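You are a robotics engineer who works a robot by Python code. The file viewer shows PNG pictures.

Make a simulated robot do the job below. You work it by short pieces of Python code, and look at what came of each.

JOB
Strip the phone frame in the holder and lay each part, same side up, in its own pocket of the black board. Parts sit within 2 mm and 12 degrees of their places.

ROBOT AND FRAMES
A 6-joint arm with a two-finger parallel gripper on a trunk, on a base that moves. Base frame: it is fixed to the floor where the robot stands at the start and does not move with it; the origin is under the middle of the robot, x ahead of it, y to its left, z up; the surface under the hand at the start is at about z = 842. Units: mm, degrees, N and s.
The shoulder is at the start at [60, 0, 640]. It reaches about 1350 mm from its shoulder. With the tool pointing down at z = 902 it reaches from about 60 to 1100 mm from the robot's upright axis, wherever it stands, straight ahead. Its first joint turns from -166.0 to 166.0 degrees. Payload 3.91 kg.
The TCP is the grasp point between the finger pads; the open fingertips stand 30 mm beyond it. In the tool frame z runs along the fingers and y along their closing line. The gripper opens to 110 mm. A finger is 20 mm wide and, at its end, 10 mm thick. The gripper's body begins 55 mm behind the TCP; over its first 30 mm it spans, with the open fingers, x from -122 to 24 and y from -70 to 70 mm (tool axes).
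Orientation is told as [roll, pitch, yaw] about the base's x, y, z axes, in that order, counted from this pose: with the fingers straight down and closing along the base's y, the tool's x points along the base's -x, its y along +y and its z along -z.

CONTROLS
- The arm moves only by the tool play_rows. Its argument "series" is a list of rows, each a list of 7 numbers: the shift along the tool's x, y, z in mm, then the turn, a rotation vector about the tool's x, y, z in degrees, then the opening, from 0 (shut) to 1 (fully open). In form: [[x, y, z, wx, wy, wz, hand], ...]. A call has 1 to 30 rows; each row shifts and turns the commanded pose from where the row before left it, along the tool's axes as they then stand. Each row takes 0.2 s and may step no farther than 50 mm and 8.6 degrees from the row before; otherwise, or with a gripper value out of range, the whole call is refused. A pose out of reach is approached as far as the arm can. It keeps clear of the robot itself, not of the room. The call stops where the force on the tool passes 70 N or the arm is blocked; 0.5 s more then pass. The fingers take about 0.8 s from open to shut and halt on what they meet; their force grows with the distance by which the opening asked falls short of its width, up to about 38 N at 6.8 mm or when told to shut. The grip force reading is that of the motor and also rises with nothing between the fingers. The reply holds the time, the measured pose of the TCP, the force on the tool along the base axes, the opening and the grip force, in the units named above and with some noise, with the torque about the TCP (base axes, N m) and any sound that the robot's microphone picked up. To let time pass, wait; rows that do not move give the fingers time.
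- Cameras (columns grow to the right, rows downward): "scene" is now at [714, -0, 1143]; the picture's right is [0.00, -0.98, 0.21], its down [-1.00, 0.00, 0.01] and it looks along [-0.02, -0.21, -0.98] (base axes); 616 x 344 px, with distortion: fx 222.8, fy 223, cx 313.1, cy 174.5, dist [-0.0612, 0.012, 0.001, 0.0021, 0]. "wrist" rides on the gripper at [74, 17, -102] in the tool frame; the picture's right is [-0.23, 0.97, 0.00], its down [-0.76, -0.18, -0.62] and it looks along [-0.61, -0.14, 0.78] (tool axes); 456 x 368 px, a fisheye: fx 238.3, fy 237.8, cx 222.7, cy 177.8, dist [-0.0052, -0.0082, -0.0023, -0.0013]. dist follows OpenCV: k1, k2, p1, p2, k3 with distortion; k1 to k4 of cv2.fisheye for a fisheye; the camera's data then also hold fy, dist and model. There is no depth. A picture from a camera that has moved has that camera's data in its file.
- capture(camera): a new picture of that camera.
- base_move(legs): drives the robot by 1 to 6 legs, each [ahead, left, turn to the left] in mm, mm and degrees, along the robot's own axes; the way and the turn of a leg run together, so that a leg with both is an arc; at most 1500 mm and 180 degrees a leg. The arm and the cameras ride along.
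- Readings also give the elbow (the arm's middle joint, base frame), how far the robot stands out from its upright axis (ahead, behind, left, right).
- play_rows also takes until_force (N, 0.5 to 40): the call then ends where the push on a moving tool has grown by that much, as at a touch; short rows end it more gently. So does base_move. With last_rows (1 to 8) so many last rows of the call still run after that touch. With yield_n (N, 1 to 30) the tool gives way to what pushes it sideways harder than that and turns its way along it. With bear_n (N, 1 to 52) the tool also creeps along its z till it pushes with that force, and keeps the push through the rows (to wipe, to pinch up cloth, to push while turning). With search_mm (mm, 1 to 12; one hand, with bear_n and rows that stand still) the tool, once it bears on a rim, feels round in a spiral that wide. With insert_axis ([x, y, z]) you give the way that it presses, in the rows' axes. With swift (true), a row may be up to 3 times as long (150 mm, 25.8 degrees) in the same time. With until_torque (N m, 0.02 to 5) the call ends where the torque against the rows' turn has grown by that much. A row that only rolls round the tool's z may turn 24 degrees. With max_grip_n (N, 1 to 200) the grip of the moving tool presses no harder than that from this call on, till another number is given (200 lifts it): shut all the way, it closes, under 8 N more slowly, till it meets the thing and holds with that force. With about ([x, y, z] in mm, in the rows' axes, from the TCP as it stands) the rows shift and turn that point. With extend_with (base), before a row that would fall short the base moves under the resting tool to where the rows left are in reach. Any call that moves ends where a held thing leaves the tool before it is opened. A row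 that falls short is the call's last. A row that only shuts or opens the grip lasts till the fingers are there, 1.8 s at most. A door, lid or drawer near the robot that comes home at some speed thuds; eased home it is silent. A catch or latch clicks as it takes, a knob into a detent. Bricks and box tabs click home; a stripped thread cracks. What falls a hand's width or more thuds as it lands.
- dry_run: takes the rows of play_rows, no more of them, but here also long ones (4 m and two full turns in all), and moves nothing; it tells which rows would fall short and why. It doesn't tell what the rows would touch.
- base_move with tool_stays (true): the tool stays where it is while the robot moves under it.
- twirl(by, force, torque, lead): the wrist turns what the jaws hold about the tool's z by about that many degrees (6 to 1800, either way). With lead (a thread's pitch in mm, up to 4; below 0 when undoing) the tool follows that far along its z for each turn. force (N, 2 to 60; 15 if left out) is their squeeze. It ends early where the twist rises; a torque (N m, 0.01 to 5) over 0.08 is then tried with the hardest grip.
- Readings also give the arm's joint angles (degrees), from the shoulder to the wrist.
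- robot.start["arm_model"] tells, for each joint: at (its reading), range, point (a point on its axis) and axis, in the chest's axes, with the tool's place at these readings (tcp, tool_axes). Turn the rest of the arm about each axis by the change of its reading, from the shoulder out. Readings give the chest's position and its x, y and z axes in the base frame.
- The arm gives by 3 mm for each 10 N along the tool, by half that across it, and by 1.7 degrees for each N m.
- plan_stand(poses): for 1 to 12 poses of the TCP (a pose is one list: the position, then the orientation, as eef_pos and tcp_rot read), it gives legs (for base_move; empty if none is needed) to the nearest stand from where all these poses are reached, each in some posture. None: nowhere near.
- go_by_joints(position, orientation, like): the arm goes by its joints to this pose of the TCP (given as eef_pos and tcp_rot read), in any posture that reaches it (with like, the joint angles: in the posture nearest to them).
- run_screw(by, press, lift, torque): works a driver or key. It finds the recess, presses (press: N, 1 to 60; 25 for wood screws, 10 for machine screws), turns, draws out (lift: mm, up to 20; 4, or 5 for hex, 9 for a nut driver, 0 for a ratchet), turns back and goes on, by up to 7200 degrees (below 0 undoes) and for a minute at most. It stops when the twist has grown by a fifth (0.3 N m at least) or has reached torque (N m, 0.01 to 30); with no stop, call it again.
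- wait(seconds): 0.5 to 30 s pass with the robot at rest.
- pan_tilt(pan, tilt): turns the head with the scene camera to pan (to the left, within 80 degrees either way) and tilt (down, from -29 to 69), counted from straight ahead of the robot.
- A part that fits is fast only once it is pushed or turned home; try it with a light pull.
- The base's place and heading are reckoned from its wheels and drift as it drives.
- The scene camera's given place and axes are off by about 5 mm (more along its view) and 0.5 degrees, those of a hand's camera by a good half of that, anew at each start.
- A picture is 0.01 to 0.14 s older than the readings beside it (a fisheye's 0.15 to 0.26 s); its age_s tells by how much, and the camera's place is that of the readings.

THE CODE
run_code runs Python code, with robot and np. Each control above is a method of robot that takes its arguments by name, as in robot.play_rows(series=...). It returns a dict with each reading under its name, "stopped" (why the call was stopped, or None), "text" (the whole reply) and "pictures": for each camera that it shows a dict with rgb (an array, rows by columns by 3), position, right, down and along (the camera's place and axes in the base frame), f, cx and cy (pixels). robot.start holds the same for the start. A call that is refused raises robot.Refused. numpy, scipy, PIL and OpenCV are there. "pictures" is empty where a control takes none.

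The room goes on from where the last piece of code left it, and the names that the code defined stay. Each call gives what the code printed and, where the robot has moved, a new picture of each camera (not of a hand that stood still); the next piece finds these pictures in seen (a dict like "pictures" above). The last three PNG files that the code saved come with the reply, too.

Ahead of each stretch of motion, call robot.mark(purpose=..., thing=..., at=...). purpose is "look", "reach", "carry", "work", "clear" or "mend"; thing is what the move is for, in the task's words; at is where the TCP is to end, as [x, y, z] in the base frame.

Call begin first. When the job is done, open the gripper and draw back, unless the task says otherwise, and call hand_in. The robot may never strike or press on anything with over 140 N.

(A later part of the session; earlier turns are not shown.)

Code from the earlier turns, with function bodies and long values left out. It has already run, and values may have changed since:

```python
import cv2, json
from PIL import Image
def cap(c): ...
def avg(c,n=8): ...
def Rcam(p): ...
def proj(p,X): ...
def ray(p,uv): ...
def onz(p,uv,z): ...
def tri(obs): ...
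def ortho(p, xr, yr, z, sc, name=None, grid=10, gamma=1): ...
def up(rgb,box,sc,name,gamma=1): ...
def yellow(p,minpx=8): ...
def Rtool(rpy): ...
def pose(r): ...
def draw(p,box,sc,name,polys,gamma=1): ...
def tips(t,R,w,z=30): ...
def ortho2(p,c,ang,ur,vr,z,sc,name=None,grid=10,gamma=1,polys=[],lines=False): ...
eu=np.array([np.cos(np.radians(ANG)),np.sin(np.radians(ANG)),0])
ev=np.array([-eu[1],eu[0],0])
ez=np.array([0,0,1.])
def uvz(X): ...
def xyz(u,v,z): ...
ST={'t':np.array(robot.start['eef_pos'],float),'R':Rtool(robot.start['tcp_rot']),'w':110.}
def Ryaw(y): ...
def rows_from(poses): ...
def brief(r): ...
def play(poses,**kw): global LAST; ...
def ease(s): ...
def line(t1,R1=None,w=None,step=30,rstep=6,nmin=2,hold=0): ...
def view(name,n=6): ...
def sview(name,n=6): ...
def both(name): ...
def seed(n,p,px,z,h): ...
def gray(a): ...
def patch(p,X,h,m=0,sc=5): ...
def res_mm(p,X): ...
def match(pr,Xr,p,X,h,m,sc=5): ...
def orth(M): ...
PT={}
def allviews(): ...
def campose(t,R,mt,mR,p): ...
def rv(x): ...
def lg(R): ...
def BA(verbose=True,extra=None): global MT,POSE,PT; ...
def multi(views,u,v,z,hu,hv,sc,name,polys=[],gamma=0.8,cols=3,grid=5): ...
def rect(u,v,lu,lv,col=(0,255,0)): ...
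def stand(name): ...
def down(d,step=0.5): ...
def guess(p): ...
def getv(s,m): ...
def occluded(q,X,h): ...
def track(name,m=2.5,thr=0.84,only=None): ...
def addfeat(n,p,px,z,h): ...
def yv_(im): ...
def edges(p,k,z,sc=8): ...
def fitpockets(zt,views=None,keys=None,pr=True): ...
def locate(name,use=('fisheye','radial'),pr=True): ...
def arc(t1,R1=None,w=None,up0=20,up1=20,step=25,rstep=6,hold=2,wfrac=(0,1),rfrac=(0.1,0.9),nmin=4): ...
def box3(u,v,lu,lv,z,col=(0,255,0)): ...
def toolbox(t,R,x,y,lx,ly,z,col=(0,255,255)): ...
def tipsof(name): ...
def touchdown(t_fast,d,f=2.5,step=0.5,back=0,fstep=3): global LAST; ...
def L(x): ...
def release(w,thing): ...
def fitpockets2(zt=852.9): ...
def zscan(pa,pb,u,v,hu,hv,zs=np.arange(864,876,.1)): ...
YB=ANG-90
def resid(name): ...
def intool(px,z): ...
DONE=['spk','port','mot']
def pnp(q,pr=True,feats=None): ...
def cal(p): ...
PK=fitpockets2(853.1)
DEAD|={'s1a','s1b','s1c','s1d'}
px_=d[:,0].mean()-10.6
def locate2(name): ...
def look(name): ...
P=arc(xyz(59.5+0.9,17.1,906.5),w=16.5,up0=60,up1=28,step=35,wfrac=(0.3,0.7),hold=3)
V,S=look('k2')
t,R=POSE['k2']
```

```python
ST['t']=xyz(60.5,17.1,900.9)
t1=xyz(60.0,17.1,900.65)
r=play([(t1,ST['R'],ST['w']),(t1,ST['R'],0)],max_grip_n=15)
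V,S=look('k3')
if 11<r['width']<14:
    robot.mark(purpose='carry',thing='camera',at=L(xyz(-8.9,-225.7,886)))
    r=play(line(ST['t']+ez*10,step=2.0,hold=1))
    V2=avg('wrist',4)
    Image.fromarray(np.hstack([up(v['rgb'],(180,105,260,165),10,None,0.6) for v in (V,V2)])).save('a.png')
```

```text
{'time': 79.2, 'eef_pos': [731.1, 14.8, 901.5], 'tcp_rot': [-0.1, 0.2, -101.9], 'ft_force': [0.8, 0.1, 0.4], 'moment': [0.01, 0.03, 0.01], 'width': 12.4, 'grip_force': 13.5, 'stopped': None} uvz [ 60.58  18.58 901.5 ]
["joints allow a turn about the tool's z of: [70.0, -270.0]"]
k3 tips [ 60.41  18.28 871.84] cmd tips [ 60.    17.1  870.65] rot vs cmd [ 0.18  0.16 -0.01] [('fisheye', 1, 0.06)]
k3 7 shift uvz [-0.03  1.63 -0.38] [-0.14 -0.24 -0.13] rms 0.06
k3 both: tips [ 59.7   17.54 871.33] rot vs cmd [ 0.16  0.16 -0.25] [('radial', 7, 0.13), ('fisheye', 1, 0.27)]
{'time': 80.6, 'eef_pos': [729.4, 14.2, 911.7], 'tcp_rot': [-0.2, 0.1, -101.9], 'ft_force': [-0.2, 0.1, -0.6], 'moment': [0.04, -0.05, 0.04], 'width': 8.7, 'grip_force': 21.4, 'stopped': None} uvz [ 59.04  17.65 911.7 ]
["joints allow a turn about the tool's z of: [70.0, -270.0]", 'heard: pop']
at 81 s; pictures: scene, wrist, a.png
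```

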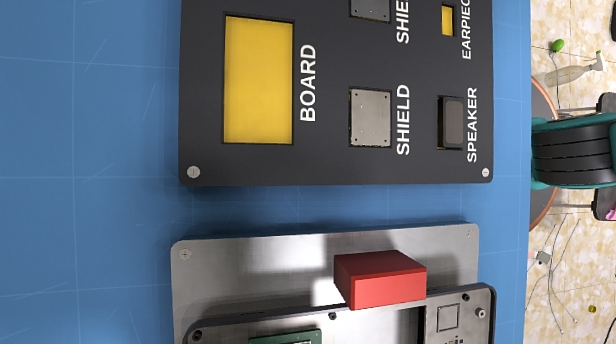

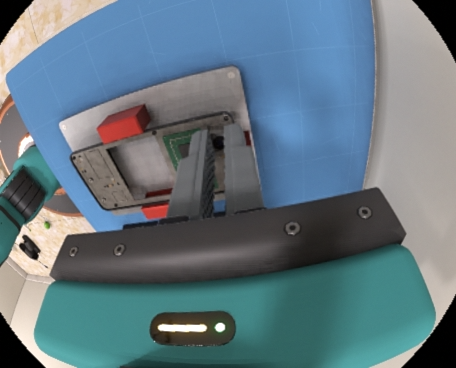

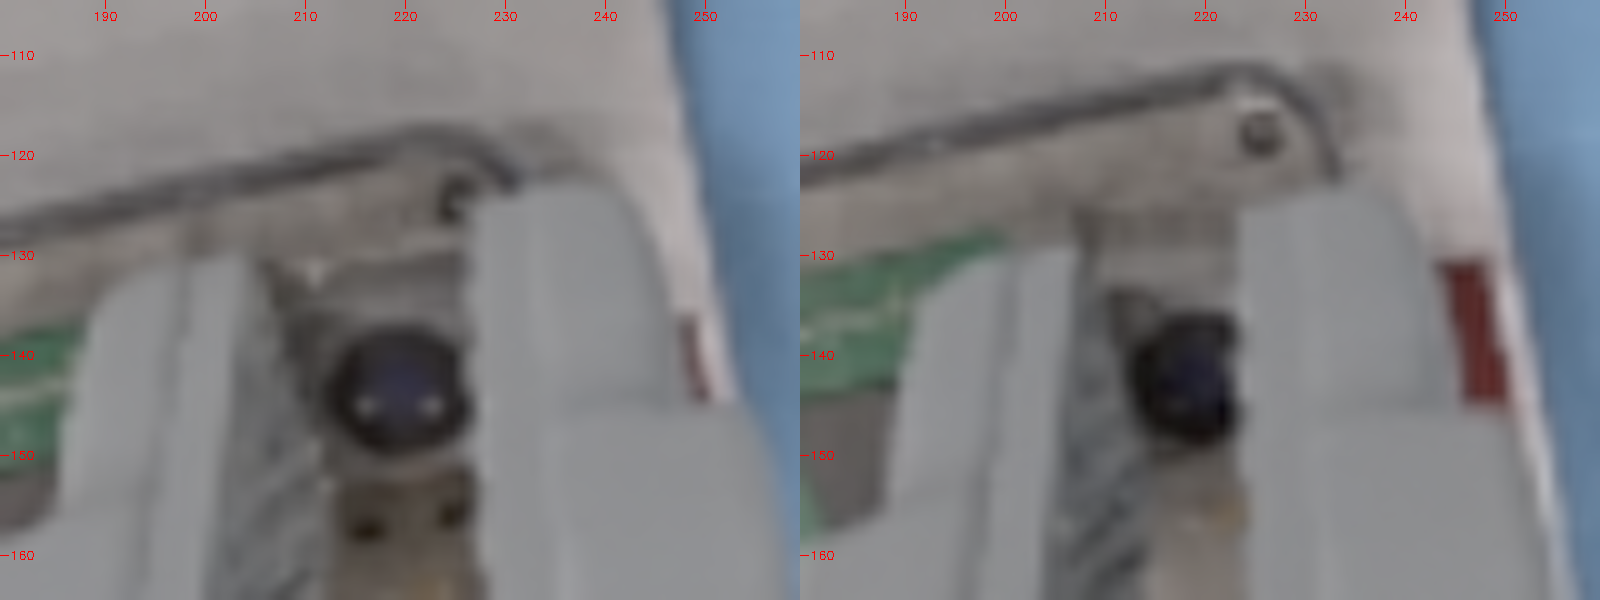

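```python
V2=avg('wrist',24); V2.pop('all')
WT=campose(np.zeros(3),np.eye(3),*MT['fisheye'],V2)
a=V2['rgb']; b=getv('k3','fisheye')['rgb']
def enh(a): return np.clip((a-10)*2.3,0,255)
I=np.eye(3); Z=np.zeros(3)
Image.fromarray(np.hstack([draw(dict(WT,rgb=enh(b)),np.array([200,118,240,162]),20,None,[toolbox(Z,I,-1.5,0,13,13,29.5)],0.8),draw(dict(WT,rgb=enh(a)),np.array([200,118,240,162]),20,None,[toolbox(Z,I,-1.5,0,13,13,30.5)],0.8)])).save('a.png')
def dark(a):
    g=gray(a)[132:153,208:224]; w=np.clip(70-g,0,None); ys,xs=np.mgrid[132:153,208:224]; return (w*xs).sum()/w.sum(),(w*ys).sum()/w.sum()
print(dark(a),dark(b))
```

```text
(np.float64(216.18931724270794), np.float64(142.82597879825332)) (np.float64(215.87413515276427), np.float64(142.77484811899566))
at 81 s; pictures: a.png
```

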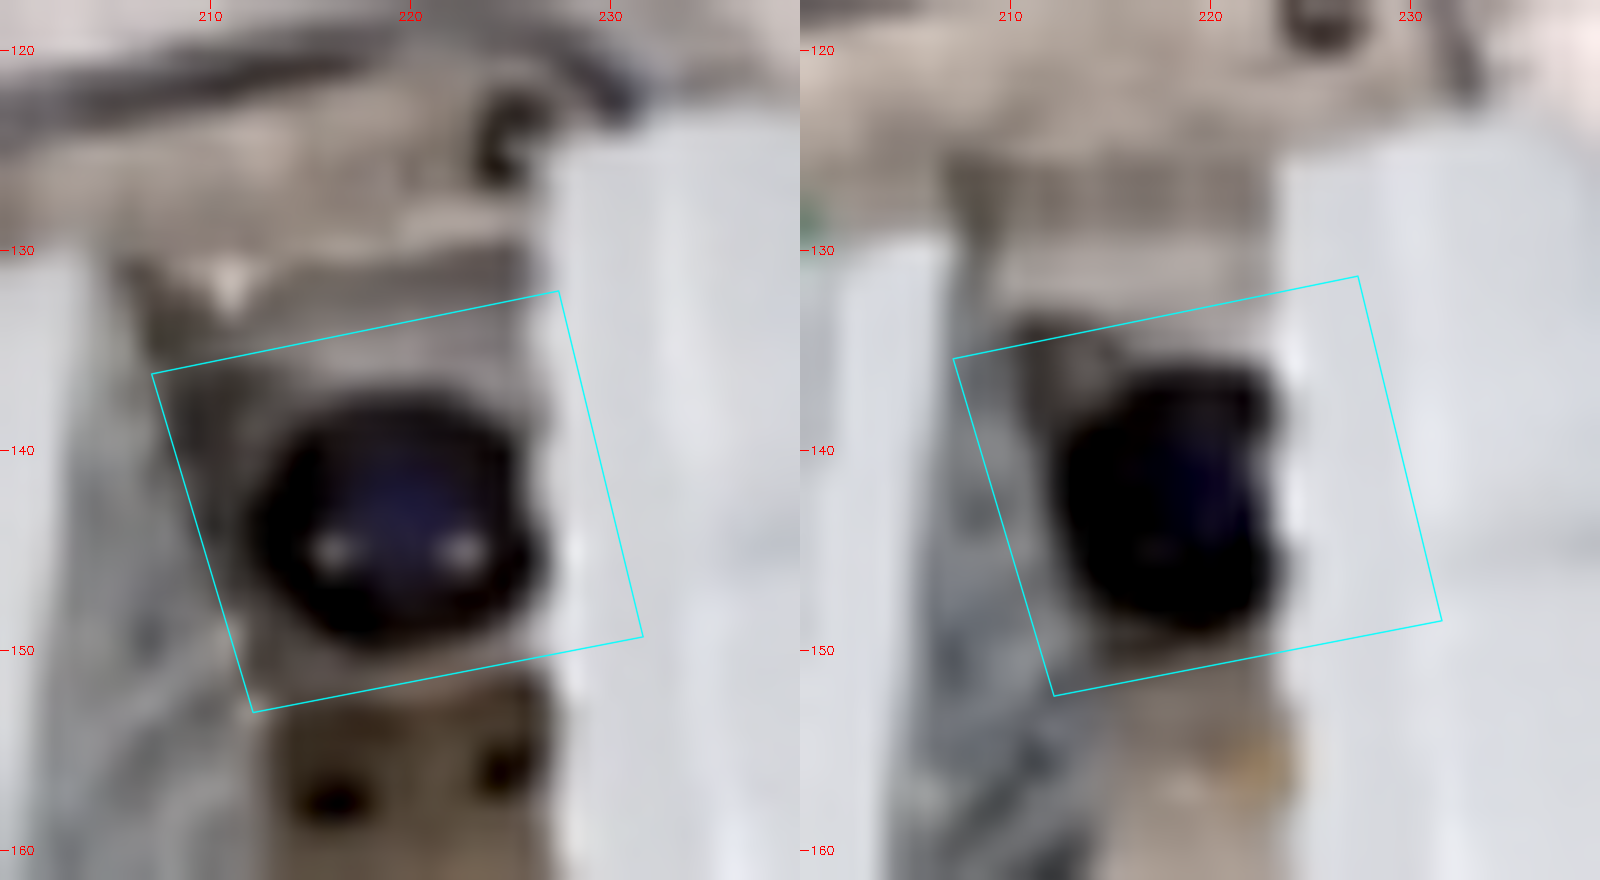

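```python
DEAD|={'lens'}; DONE.append('cam')
print(intool((219.3,142.3),29.6))
cx_=-1.4
P=arc(xyz(-8.95+1.0,-226.9-cx_+0.4,892.5),up0=4,up1=12,step=32,hold=3)
print(np.array([uvz(p[0]) for p in P]).round(1))
r=play(P)
V,S=look('l1')
t,R=POSE['l1']; print('part at',uvz(t+R@np.array([cx_,0,30])),np.round(PK['cam'],2))
draw(dict(cal(V),rgb=V['rgb']*1.4),np.array([195,112,245,162]),20,'a.png',[box3(*PK['cam'][:4],852.4),toolbox(t,R,cx_,0,13,13,30.5),toolbox(t,R,cx_,0,13,13,35.4,(255,0,255))],0.7)
```

```text
[[-1.14503659 -0.08314056 29.6       ]]
[[ 5.870e+01  1.240e+01  9.114e+02]
 [ 5.500e+01 -9.000e-01  9.115e+02]
 [ 4.930e+01 -2.090e+01  9.112e+02]
 [ 4.230e+01 -4.610e+01  9.104e+02]
 [ 3.430e+01 -7.460e+01  9.091e+02]
 [ 2.580e+01 -1.048e+02  9.075e+02]
 [ 1.730e+01 -1.349e+02  9.056e+02]
 [ 9.400e+00 -1.634e+02  9.033e+02]
 [ 2.300e+00 -1.884e+02  9.008e+02]
 [-3.200e+00 -2.083e+02  8.981e+02]
 [-6.900e+00 -2.213e+02  8.951e+02]
 [-7.900e+00 -2.251e+02  8.925e+02]
 [-7.900e+00 -2.251e+02  8.925e+02]
 [-7.900e+00 -2.251e+02  8.925e+02]
 [-7.900e+00 -2.251e+02  8.925e+02]]
{'time': 83.6, 'eef_pos': [613.9, -210.1, 893.2], 'tcp_rot': [-0.2, 0.2, -101.9], 'ft_force': [0.6, 0.7, -0.9], 'moment': [0.01, 0.0, -0.01], 'width': 8.7, 'grip_force': 22.0, 'stopped': None} uvz [  -8.15 -225.53  893.2 ]
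['mean force: [0.25, -0.25, -0.31]', "joints allow a turn about the tool's z of: [90.0, -250.0]"]
l1 tips [  -8.71 -225.01  863.04] cmd tips [  -7.95 -225.1   862.5 ] rot vs cmd [ 0.32  0.18 -0.18] [('fisheye', 6, 0.08)]
l1 both: tips [  -8.72 -225.01  863.04] rot vs cmd [ 0.32  0.18 -0.18] [('fisheye', 6, 0.08)]
part at [  -8.71958443 -226.41060202  863.03095038] [  -9.14 -227.1    13.81   13.87]
at 84 s; pictures: scene, wrist, a.png
```

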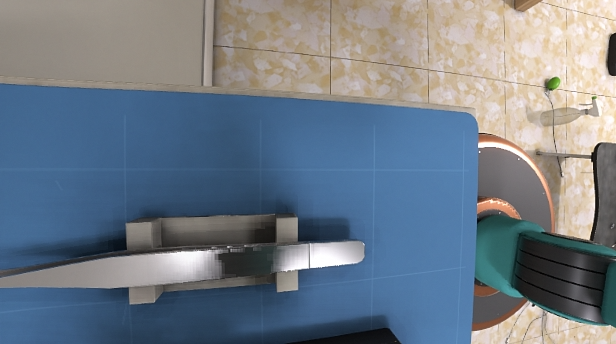

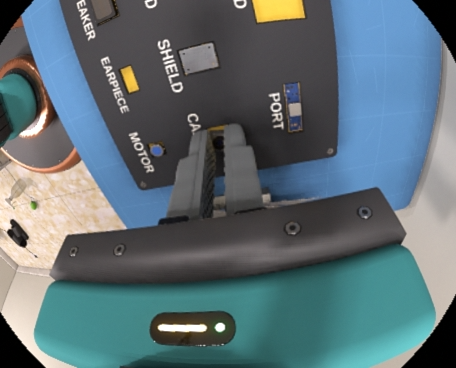

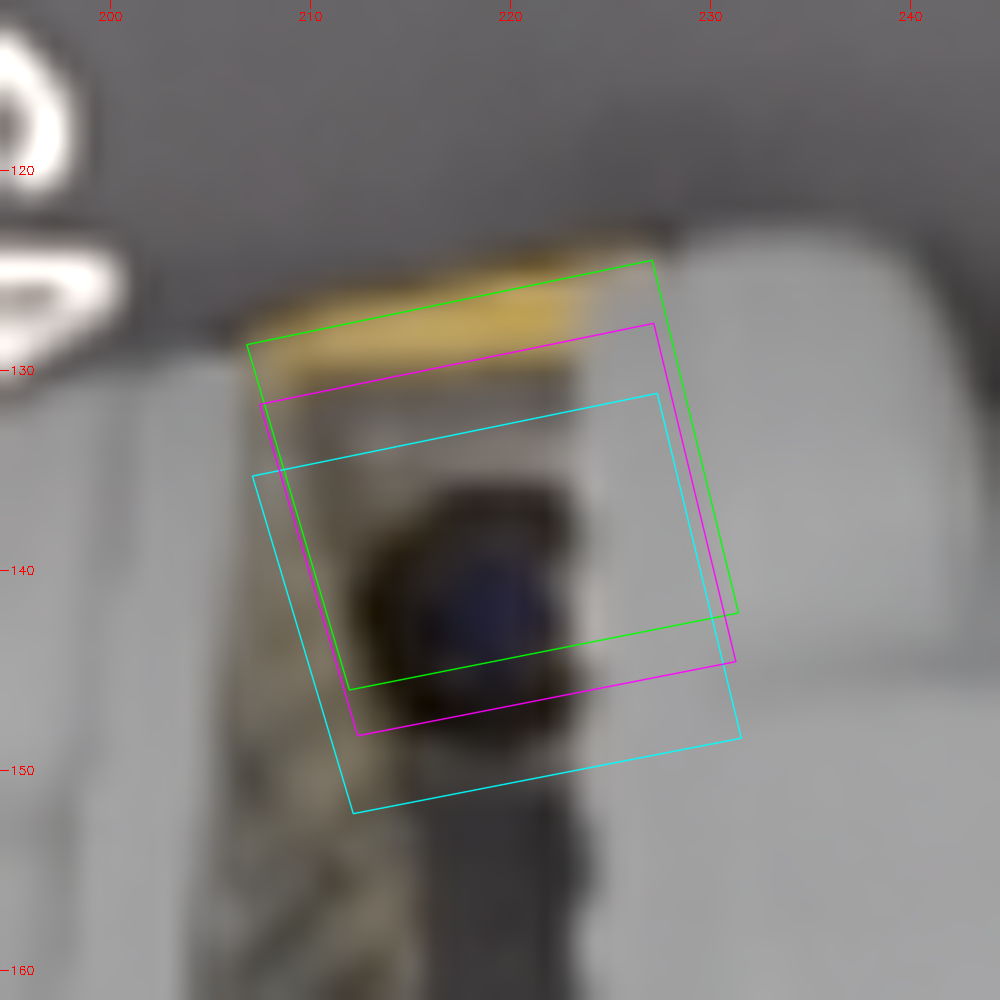

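```python
Vl=avg('wrist',32); Vl.pop('all')
def toolortho(p,z,xr,yr,sc,gain=1.6,polys=[]):
    c=campose(np.zeros(3),np.eye(3),*MT['fisheye'],p)
    xs=xr[1]-(np.arange(int((xr[1]-xr[0])*sc))+.5)/sc; ys=yr[0]+(np.arange(int((yr[1]-yr[0])*sc))+.5)/sc
    Y,X=np.meshgrid(ys,xs); uv=proj(c,np.stack([X,Y,np.full_like(X,z)],-1)).astype(np.float32)
    im=cv2.remap(p['rgb'].astype(np.float32),uv[...,0],uv[...,1],cv2.INTER_CUBIC)
    return im,xs,ys
im,xs,ys=toolortho(Vl,35.4,(-14,12),(-10,10),30)
y=yv_(im); pts=[]
for yy in np.arange(-4.5,3.1,.5):
    j=np.argmin(abs(ys-yy)); col=y[:,j]; i0=np.argmax(col*(xs>3)); hi=col[i0]; lo=col[i0+75:i0+100].mean(); th=(hi+lo)/2
    i=i0+np.argmax(col[i0:]<th); k=i0-np.argmax(col[i0::-1]<hi/2); pts.append((yy,xs[i],xs[k]))
pts=np.array(pts); print(pts.round(2).T)
for c_ in (1,2): s=np.polyfit(pts[1:-1,0],pts[1:-1,c_],1); print('angle',np.degrees(np.arctan(s[0])).round(1),'x0',s[1].round(2))
im2,_,_=toolortho(Vl,30.5,(-14,12),(-10,10),30); im3,_,_=toolortho(V2,30.5,(-14,12),(-10,10),30)
out=np.hstack([np.clip(a*2.0,0,255) for a in (im,im2,im3)]).astype(np.uint8).copy()
for x in range(-12,12,2): cv2.putText(out,str(x),(2,int((12-x)*30)+4),0,.45,(255,0,0),1)
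Image.fromarray(out).save('a.png')
print(np.round(yv_(Vl['rgb'])[124:135,208:225]).astype(int)); print(np.round(gray(Vl['rgb'])[127:154,208:225]).astype(int))
```

```text
[[-4.5  -4.   -3.5  -3.   -2.5  -2.   -1.5  -1.   -0.5   0.    0.5   1.
   1.5   2.    2.5   3.  ]
 [ 5.48  5.55  5.55  5.48  5.38  5.32  5.22  5.15  5.08  5.02  4.98  4.98
   4.92  4.88  4.85  4.78]
 [ 8.08  8.08  8.05  8.08  8.05  7.98  7.92  7.88  7.85  7.85  7.82  7.82
   7.82  7.85  7.82  7.82]]
angle -6.7 x0 5.08
angle -2.7 x0 7.88
[[-1 -1 -1 -1 -1 -1  0  0  1  3  5  7  9 12 14 16 16]
 [ 0  0  1  2  3  4  5  7 11 15 20 24 29 32 33 30 24]
 [ 3  5  9 13 16 18 21 25 30 36 42 48 53 55 52 41 25]
 [12 18 25 31 37 40 44 47 52 56 60 64 67 68 60 43 22]
 [23 33 40 47 51 54 57 59 61 63 63 64 65 63 55 38 17]
 [30 39 44 46 48 49 50 50 51 50 49 47 46 44 38 26 11]
 [28 34 34 32 31 31 31 30 30 28 26 24 23 22 19 12  5]
 [21 24 20 16 14 14 13 13 13 12 11  9  8  8  7  4  2]
 [15 15 11  8  6  6  6  6  6  6  5  5  5  4  4  2  1]
 [11 11  8  6  6  6  5  5  5  5  5  5  5  5  4  3  1]
 [ 8  8  8  8  8  7  7  7  7  6  6  6  7  7  5  3  2]]
[[32 36 43 54 59 65 69 73 76 77 78 80 84 84 84 86 85]
 [46 53 61 74 79 82 84 87 87 86 85 84 83 83 83 85 86]
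 [64 68 70 76 77 77 77 76 76 77 75 72 70 69 70 74 84]
 [67 62 54 52 52 53 54 53 53 54 52 46 45 44 44 55 80]
 [63 55 42 39 40 42 43 43 43 45 45 44 44 42 41 54 82]
 [59 52 40 38 40 43 45 44 44 45 46 46 47 45 45 56 83]
 [57 50 40 37 43 51 53 50 50 50 52 54 55 54 57 68 88]
 [59 51 40 36 43 53 57 53 53 55 57 59 61 63 68 79 94]
 [65 58 44 36 39 46 49 47 49 51 52 53 53 57 65 78 97]
 [64 58 45 36 37 42 47 45 36 27 23 23 23 24 32 57 95]
 [61 57 46 36 36 38 38 32 22 14 12 13 14 13 17 41 82]
 [58 55 47 35 33 30 25 18 13 12 13 15 17 16 15 34 73]
 [56 55 50 38 31 21 13 10 12 13 14 16 17 17 20 39 74]
 [56 58 57 46 29 15  8  9 12 13 13 13 16 18 30 54 84]
 [54 56 56 48 24 10  6  8 11 12 12 13 16 17 31 61 95]
 [51 51 52 50 23  7  5  7  7 10 12 14 16 15 24 54 99]
 [49 48 50 51 27  9  4  6  5  8 11 13 16 14 19 51 98]
 [48 49 54 55 34 14  5  6  6  9 10 12 15 16 22 50 92]
 [52 53 55 55 39 18  5  5  7 12 13 10 12 15 15 32 67]
 [53 52 50 48 40 24 10  5  4  7  8  8  9 10 10 26 61]
 [50 48 45 45 43 30 15  6  3  4  5  7  7  7  9 29 69]
 [45 44 45 48 48 38 23 12  9  8  7  8  8 12 18 42 81]
 [41 45 49 51 54 46 32 22 23 19 15 14 15 25 37 58 89]
 [39 48 54 56 53 44 32 23 25 24 22 22 23 30 37 54 87]
 [39 48 55 55 46 39 31 21 22 22 22 22 23 25 26 45 84]
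 [40 46 50 49 40 38 34 24 20 20 20 20 19 17 17 36 75]
 [45 45 45 42 41 42 40 33 23 20 20 20 19 17 15 28 59]]
at 84 s; pictures: a.png
```

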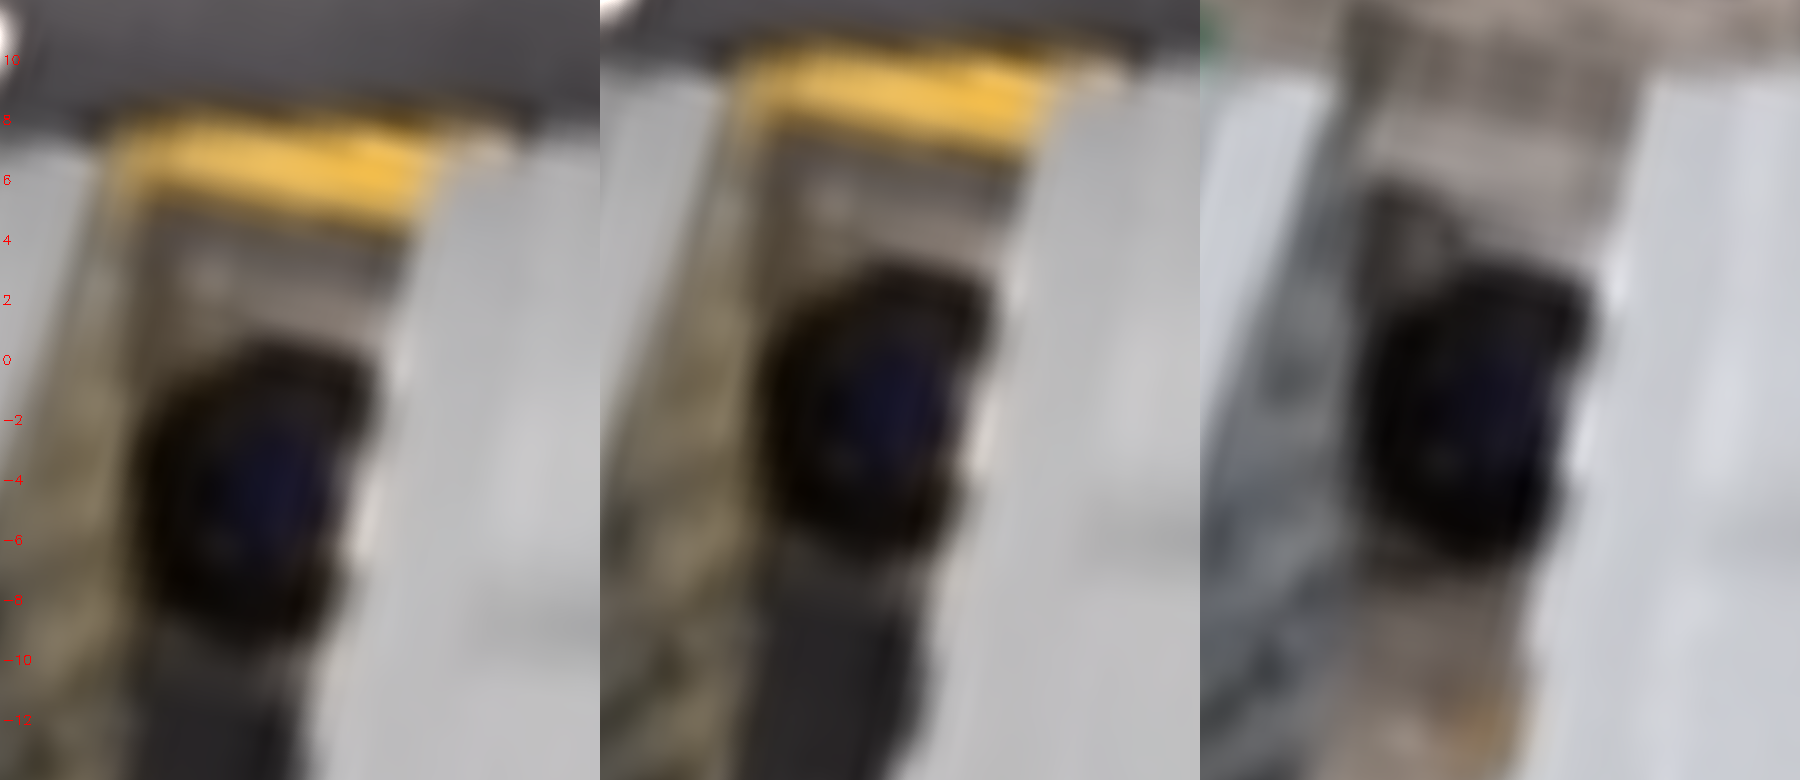

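```python
cx_=-1.3; Rn=Ryaw(YB+11)
t,R=POSE['l1']; err=t+R[:,2]*30-(ST['t']+ST['R'][:,2]*30)
tg=xyz(-9.0,-226.9,890.3)-Rn@np.array([cx_,0,0])-np.array([err[0],err[1],0])
print(uvz(tg))
r=play(line(tg,Rn,rstep=3,hold=2))
V,S=look('l2')
t,R=POSE['l2']; print('part at',uvz(t+R@np.array([cx_,0,30])),np.round(PK['cam'],2))
def partbox(t,R,z,th,col):
    Q=np.array([[a*6.5,b*6.5,0] for a,b in((1,1),(1,-1),(-1,-1),(-1,1))])@rv(np.array([0,0,th])).T+np.array([cx_,0,z]); return (Q@R.T+t,col)
Vl=avg('wrist',16); Vl.pop('all')
draw(dict(cal(V),rgb=Vl['rgb']*1.4),np.array([195,112,245,162]),20,'a.png',[box3(*PK['cam'][:4],852.4),partbox(t,R,30.5,11,(0,255,255)),partbox(t,R,35.4,11,(255,0,255))],0.7)
```

```text
[  -8.4828189  -225.71325973  890.3       ]
{'time': 85.0, 'eef_pos': [613.1, -210.8, 890.6], 'tcp_rot': [-0.2, 0.3, -90.9], 'ft_force': [0.4, 0.1, -0.3], 'moment': [-0.01, 0.02, 0.01], 'width': 8.7, 'grip_force': 21.8, 'stopped': None} uvz [  -8.79 -226.38  890.6 ]
['mean force: [-0.19, -0.09, -0.35]', "joints allow a turn about the tool's z of: [100.0, -240.0]"]
l2 tips [  -8.61 -226.08  860.77] cmd tips [  -8.48 -225.71  860.3 ] rot vs cmd [ 0.31  0.14 -0.21] [('fisheye', 6, 0.08)]
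l2 both: tips [  -8.61 -226.07  860.78] rot vs cmd [ 0.31  0.14 -0.21] [('fisheye', 6, 0.08)]
part at [  -8.36507111 -227.35009992  860.77093995] [  -9.14 -227.1    13.81   13.87]
at 85 s; pictures: scene, wrist, a.png
```

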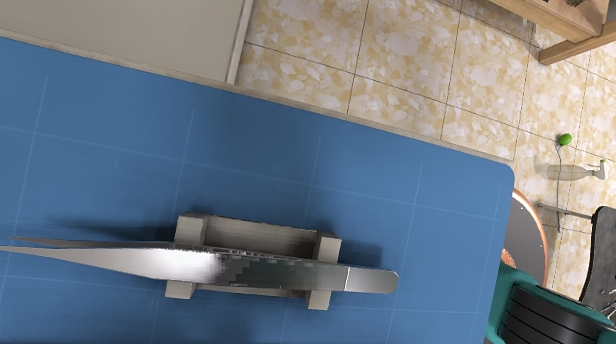

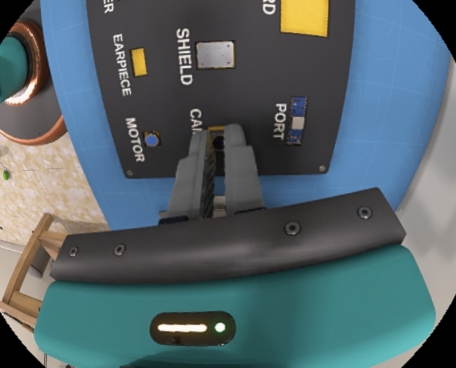

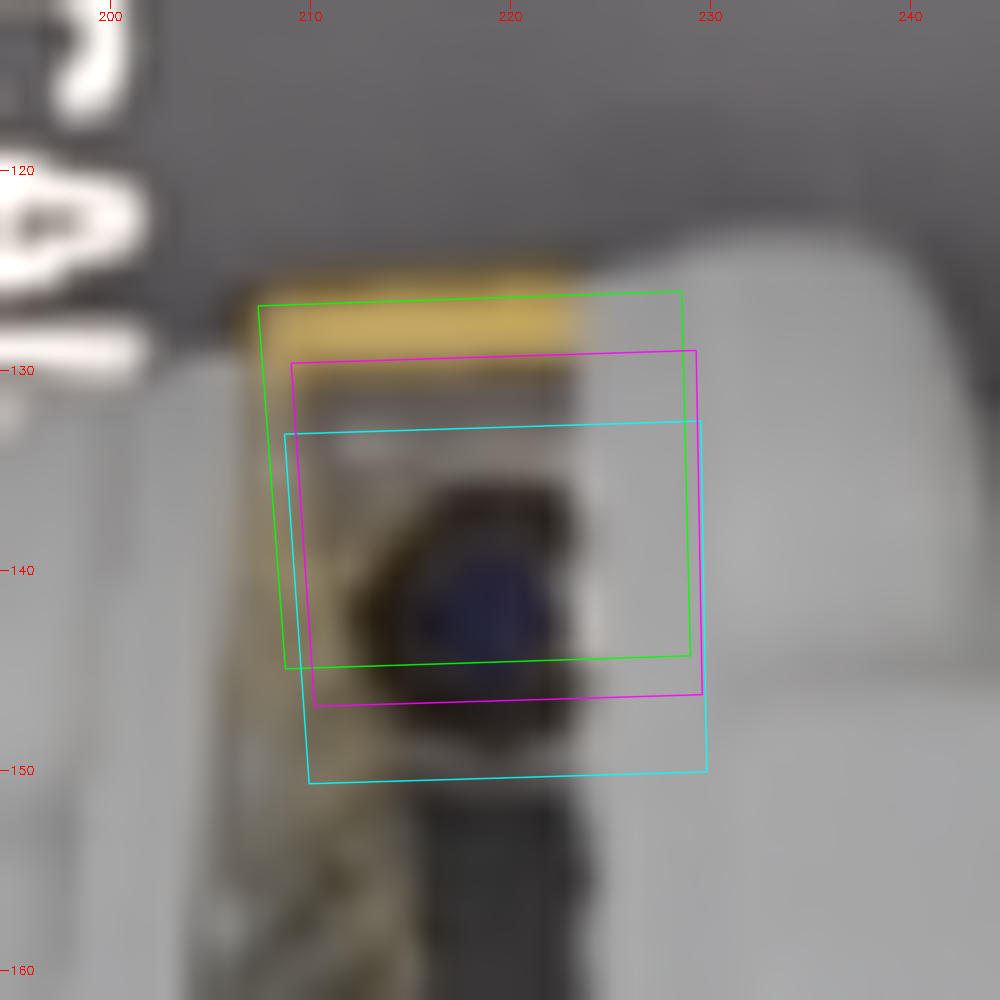

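```python
cx_=-1.65
r=touchdown(ST['t']-0.65*eu+0.9*ev-ez*1.0,5.0,f=2)
V,S=look('l3')
t,R=POSE['l3']; print('part at',uvz(t+R@np.array([cx_,0,30])),np.round(PK['cam'],2))
Vl=avg('wrist',16); Vl.pop('all')
draw(dict(cal(V),rgb=Vl['rgb']*1.4),np.array([195,112,245,162]),20,'a.png',[box3(*PK['cam'][:4],852.4),partbox(t,R,30.5,11,(0,255,255))],0.7)
```

```text
{'time': 87.7, 'eef_pos': [612.2, -208.5, 885.5], 'tcp_rot': [-0.1, 0.3, -91.0], 'ft_force': [0.2, -0.2, 0.2], 'moment': [0.03, -0.05, 0.01], 'width': 8.7, 'grip_force': 21.4, 'stopped': "stopped in row 11: the force on the tool changed by as much as was asked; the commanded pose now lies on the row's line, as far along as the tool got"} uvz [ -10.14 -224.31  885.5 ]
["joints allow a turn about the tool's z of: [100.0, -240.0]", "stopped in row 11: the force on the tool changed by as much as was asked; the commanded pose now lies on the row's line, as far along as the tool got"]
rows z [889.3, 888.8, 888.3, 887.8, 887.3, 886.8, 886.3, 885.8, 885.3, 884.8, 884.3]
l3 tips [  -9.79 -225.27  856.21] cmd tips [  -9.13 -224.81  855.5 ] rot vs cmd [ 0.24 -0.01 -0.18] [('fisheye', 5, 0.11)]
l3 both: tips [  -9.77 -225.28  856.26] rot vs cmd [ 0.29 -0.03 -0.19] [('fisheye', 5, 0.1)]
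part at [  -9.46211041 -226.90282547  856.24740956] [  -9.14 -227.1    13.81   13.87]
at 88 s; pictures: scene, wrist, a.png
```

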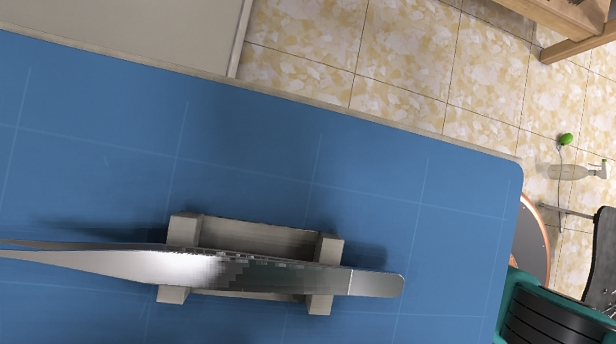

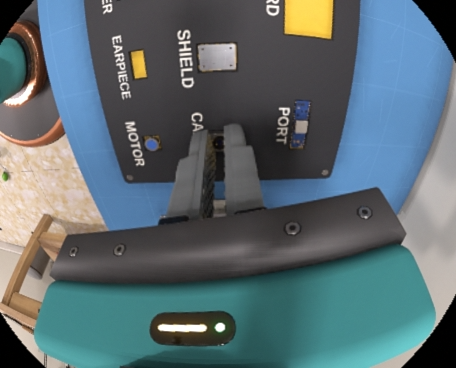

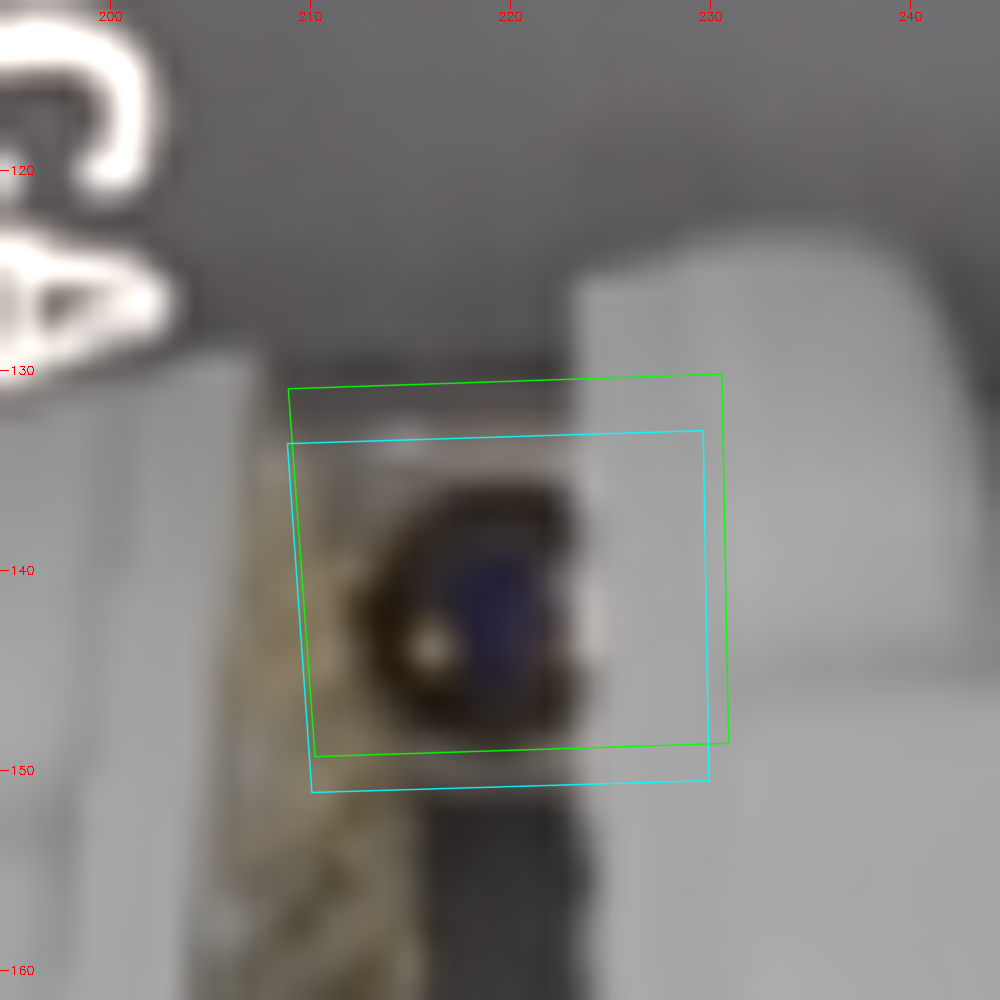

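```python
ST['t'][2]=885.9
release(15,'camera')
def green_edges(p,z,u=34.2,v=-3.3,sc=8):
    im,ok=patch(cal(p),xyz(u,v,z),(18,31),0,sc); g=im[...,1]-(im[...,0]+im[...,2])/2; g=g/(gray(im)+20); out=[]
    return im,g
multi([getv('a5','radial'),getv('c3','radial')],34,-3,869.95,17,31,20,'b.png',[rect(34.2,-3.3,28,54)],cols=1,gamma=1,grid=2)
robot.mark(purpose='reach',thing='board',at=L(xyz(34.2,2.3,898.7)))
P=arc(xyz(34.2+0.7,2.3,905.5),Ryaw(YB),w=33,up0=55,up1=28,step=35,wfrac=(0.25,0.7),hold=3)
print(np.array([list(uvz(p[0]))+[p[2]] for p in P]).round(1))
r=play(P)
V,S=look('m1')
t,R=POSE['m1']
draw(cal(V),np.array([165,80,285,190]),10,'a.png',tips(t,R,V['w']+1)+[box3(34.2,-3.3,28,54,869.95),box3(60.5,-17,7,16,870.9,(0,255,255))],0.7)
```

```text
{'time': 88.0, 'eef_pos': [612.1, -208.9, 885.5], 'tcp_rot': [-0.2, 0.3, -91.0], 'ft_force': [-0.2, 0.2, 1.5], 'moment': [0.01, 0.0, -0.03], 'width': 15.0, 'grip_force': 0.0, 'stopped': None} uvz [ -10.16 -224.73  885.5 ]
['mean force: [-0.27, 0.19, 0.92]', "joints allow a turn about the tool's z of: [100.0, -240.0]"]
[[-9.000e+00 -2.239e+02  8.917e+02  1.500e+01]
 [-7.100e+00 -2.144e+02  9.042e+02  1.500e+01]
 [-3.000e+00 -1.933e+02  9.148e+02  1.590e+01]
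 [ 2.500e+00 -1.649e+02  9.218e+02  1.950e+01]
 [ 8.700e+00 -1.326e+02  9.257e+02  2.320e+01]
 [ 1.530e+01 -9.900e+01  9.270e+02  2.680e+01]
 [ 2.160e+01 -6.650e+01  9.259e+02  3.050e+01]
 [ 2.720e+01 -3.750e+01  9.227e+02  3.300e+01]
 [ 3.170e+01 -1.440e+01  9.176e+02  3.300e+01]
 [ 3.440e+01 -3.000e-01  9.105e+02  3.300e+01]
 [ 3.490e+01  2.300e+00  9.055e+02  3.300e+01]
 [ 3.490e+01  2.300e+00  9.055e+02  3.300e+01]
 [ 3.490e+01  2.300e+00  9.055e+02  3.300e+01]
 [ 3.490e+01  2.300e+00  9.055e+02  3.300e+01]]
{'time': 90.9, 'eef_pos': [702.2, 4.7, 906.4], 'tcp_rot': [-0.3, 0.2, -101.9], 'ft_force': [0.6, -0.1, 0.3], 'moment': [0.02, -0.01, -0.01], 'width': 32.5, 'grip_force': 0.0, 'stopped': None} uvz [ 34.36   2.78 906.4 ]
['mean force: [-0.04, -0.16, -0.08]', "joints allow a turn about the tool's z of: [70.0, -270.0]"]
m1 tips [ 34.93   1.82 876.79] cmd tips [ 34.9   2.3 875.5] rot vs cmd [ 0.15  0.2  -0.06] [('fisheye', 3, 0.05)]
m1 8 shift uvz [0.97 2.28 0.2 ] [-0.04 -0.15  0.  ] rms 0.06
m1 both: tips [ 34.98   1.84 876.87] rot vs cmd [ 0.19  0.23 -0.13] [('radial', 8, 0.07), ('fisheye', 3, 0.06)]
at 91 s; pictures: scene, wrist, b.png, a.png
```

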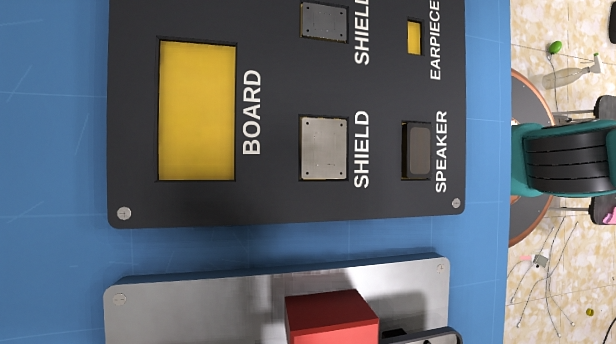

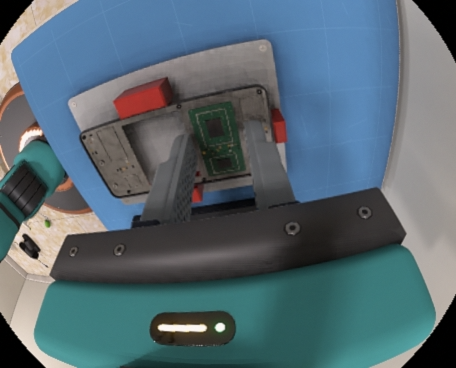

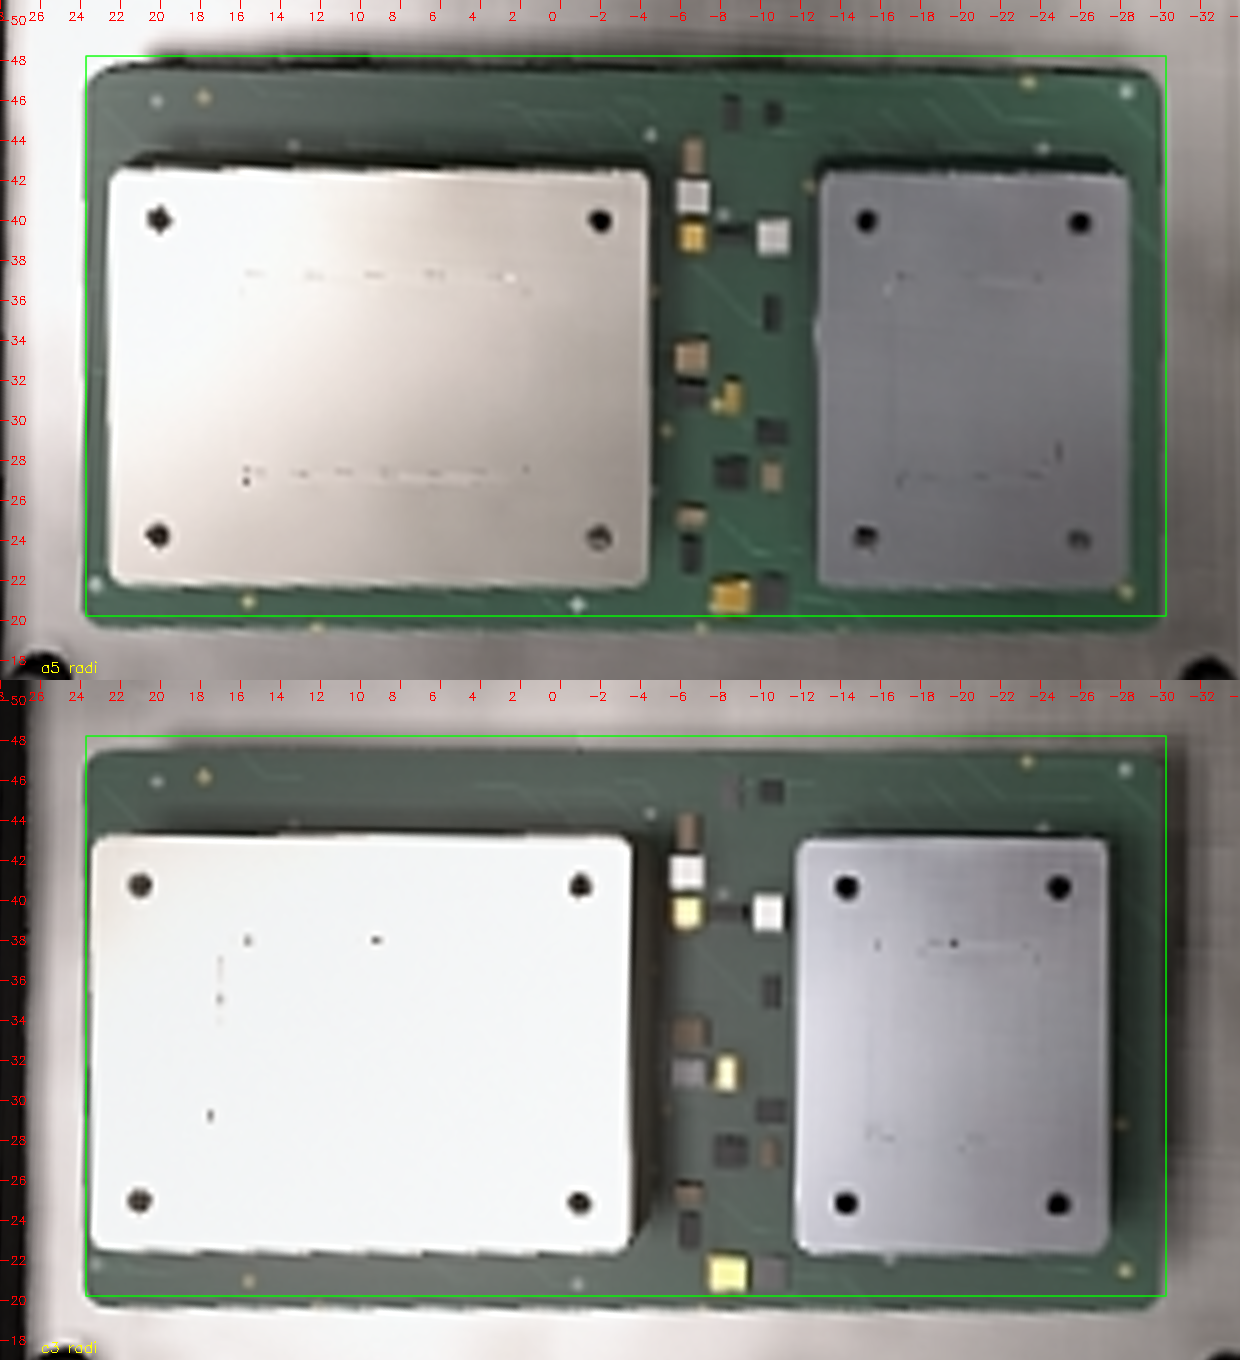

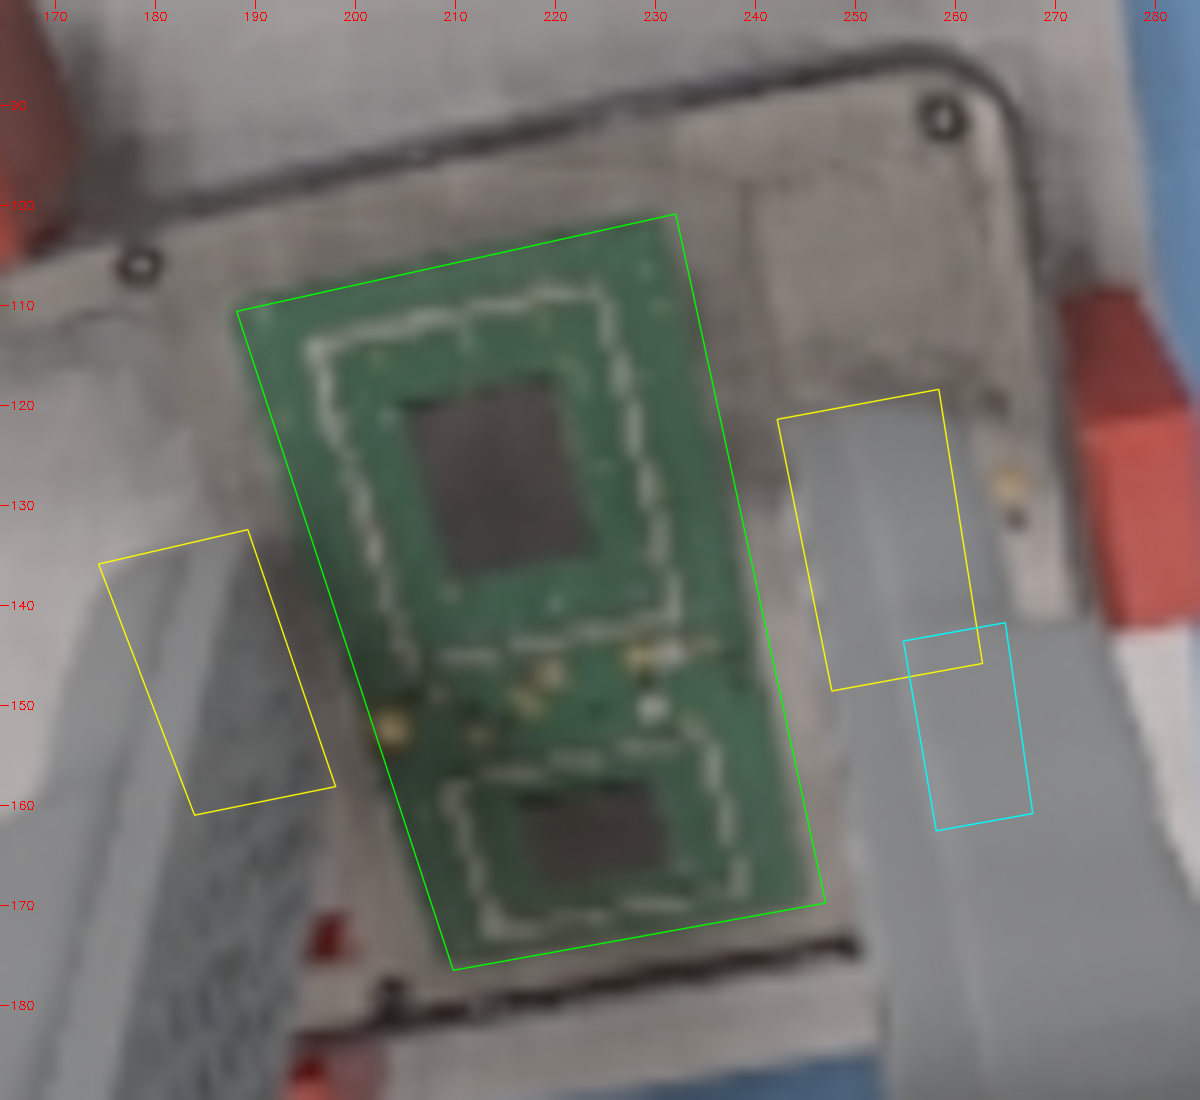

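```python
r=play(line(xyz(33.9,2.6,897.7),step=1.8,hold=2),until_force=3)
V,S=look('m2')
t,R=POSE['m2']
draw(cal(V),np.array([165,85,285,195]),10,'a.png',tips(t,R,V['w']+1)+[box3(33.55,-3.2,28,54,869.95)],0.7)
```

```text
{'time': 92.5, 'eef_pos': [701.8, 5.3, 899.7], 'tcp_rot': [-0.3, 0.1, -101.8], 'ft_force': [-0.6, 0.7, -0.2], 'moment': [-0.04, 0.0, -0.01], 'width': 32.5, 'grip_force': 0.0, 'stopped': None} uvz [ 33.84   3.29 899.7 ]
['mean force: [-0.02, -0.2, 0.17]', "joints allow a turn about the tool's z of: [70.0, -270.0]"]
m2 tips [ 33.43   2.42 869.35] cmd tips [ 33.9   2.6 867.7] rot vs cmd [0.1  0.09 0.01] [('fisheye', 3, 0.14)]
m2 7 shift uvz [ 1.06  2.11 -0.3 ] [ 0.07 -0.03 -0.08] rms 0.08
m2 both: tips [ 33.39   2.31 869.11] rot vs cmd [ 0.27  0.17 -0.12] [('radial', 7, 0.11), ('fisheye', 3, 0.15)]
at 93 s; pictures: scene, wrist, a.png
```

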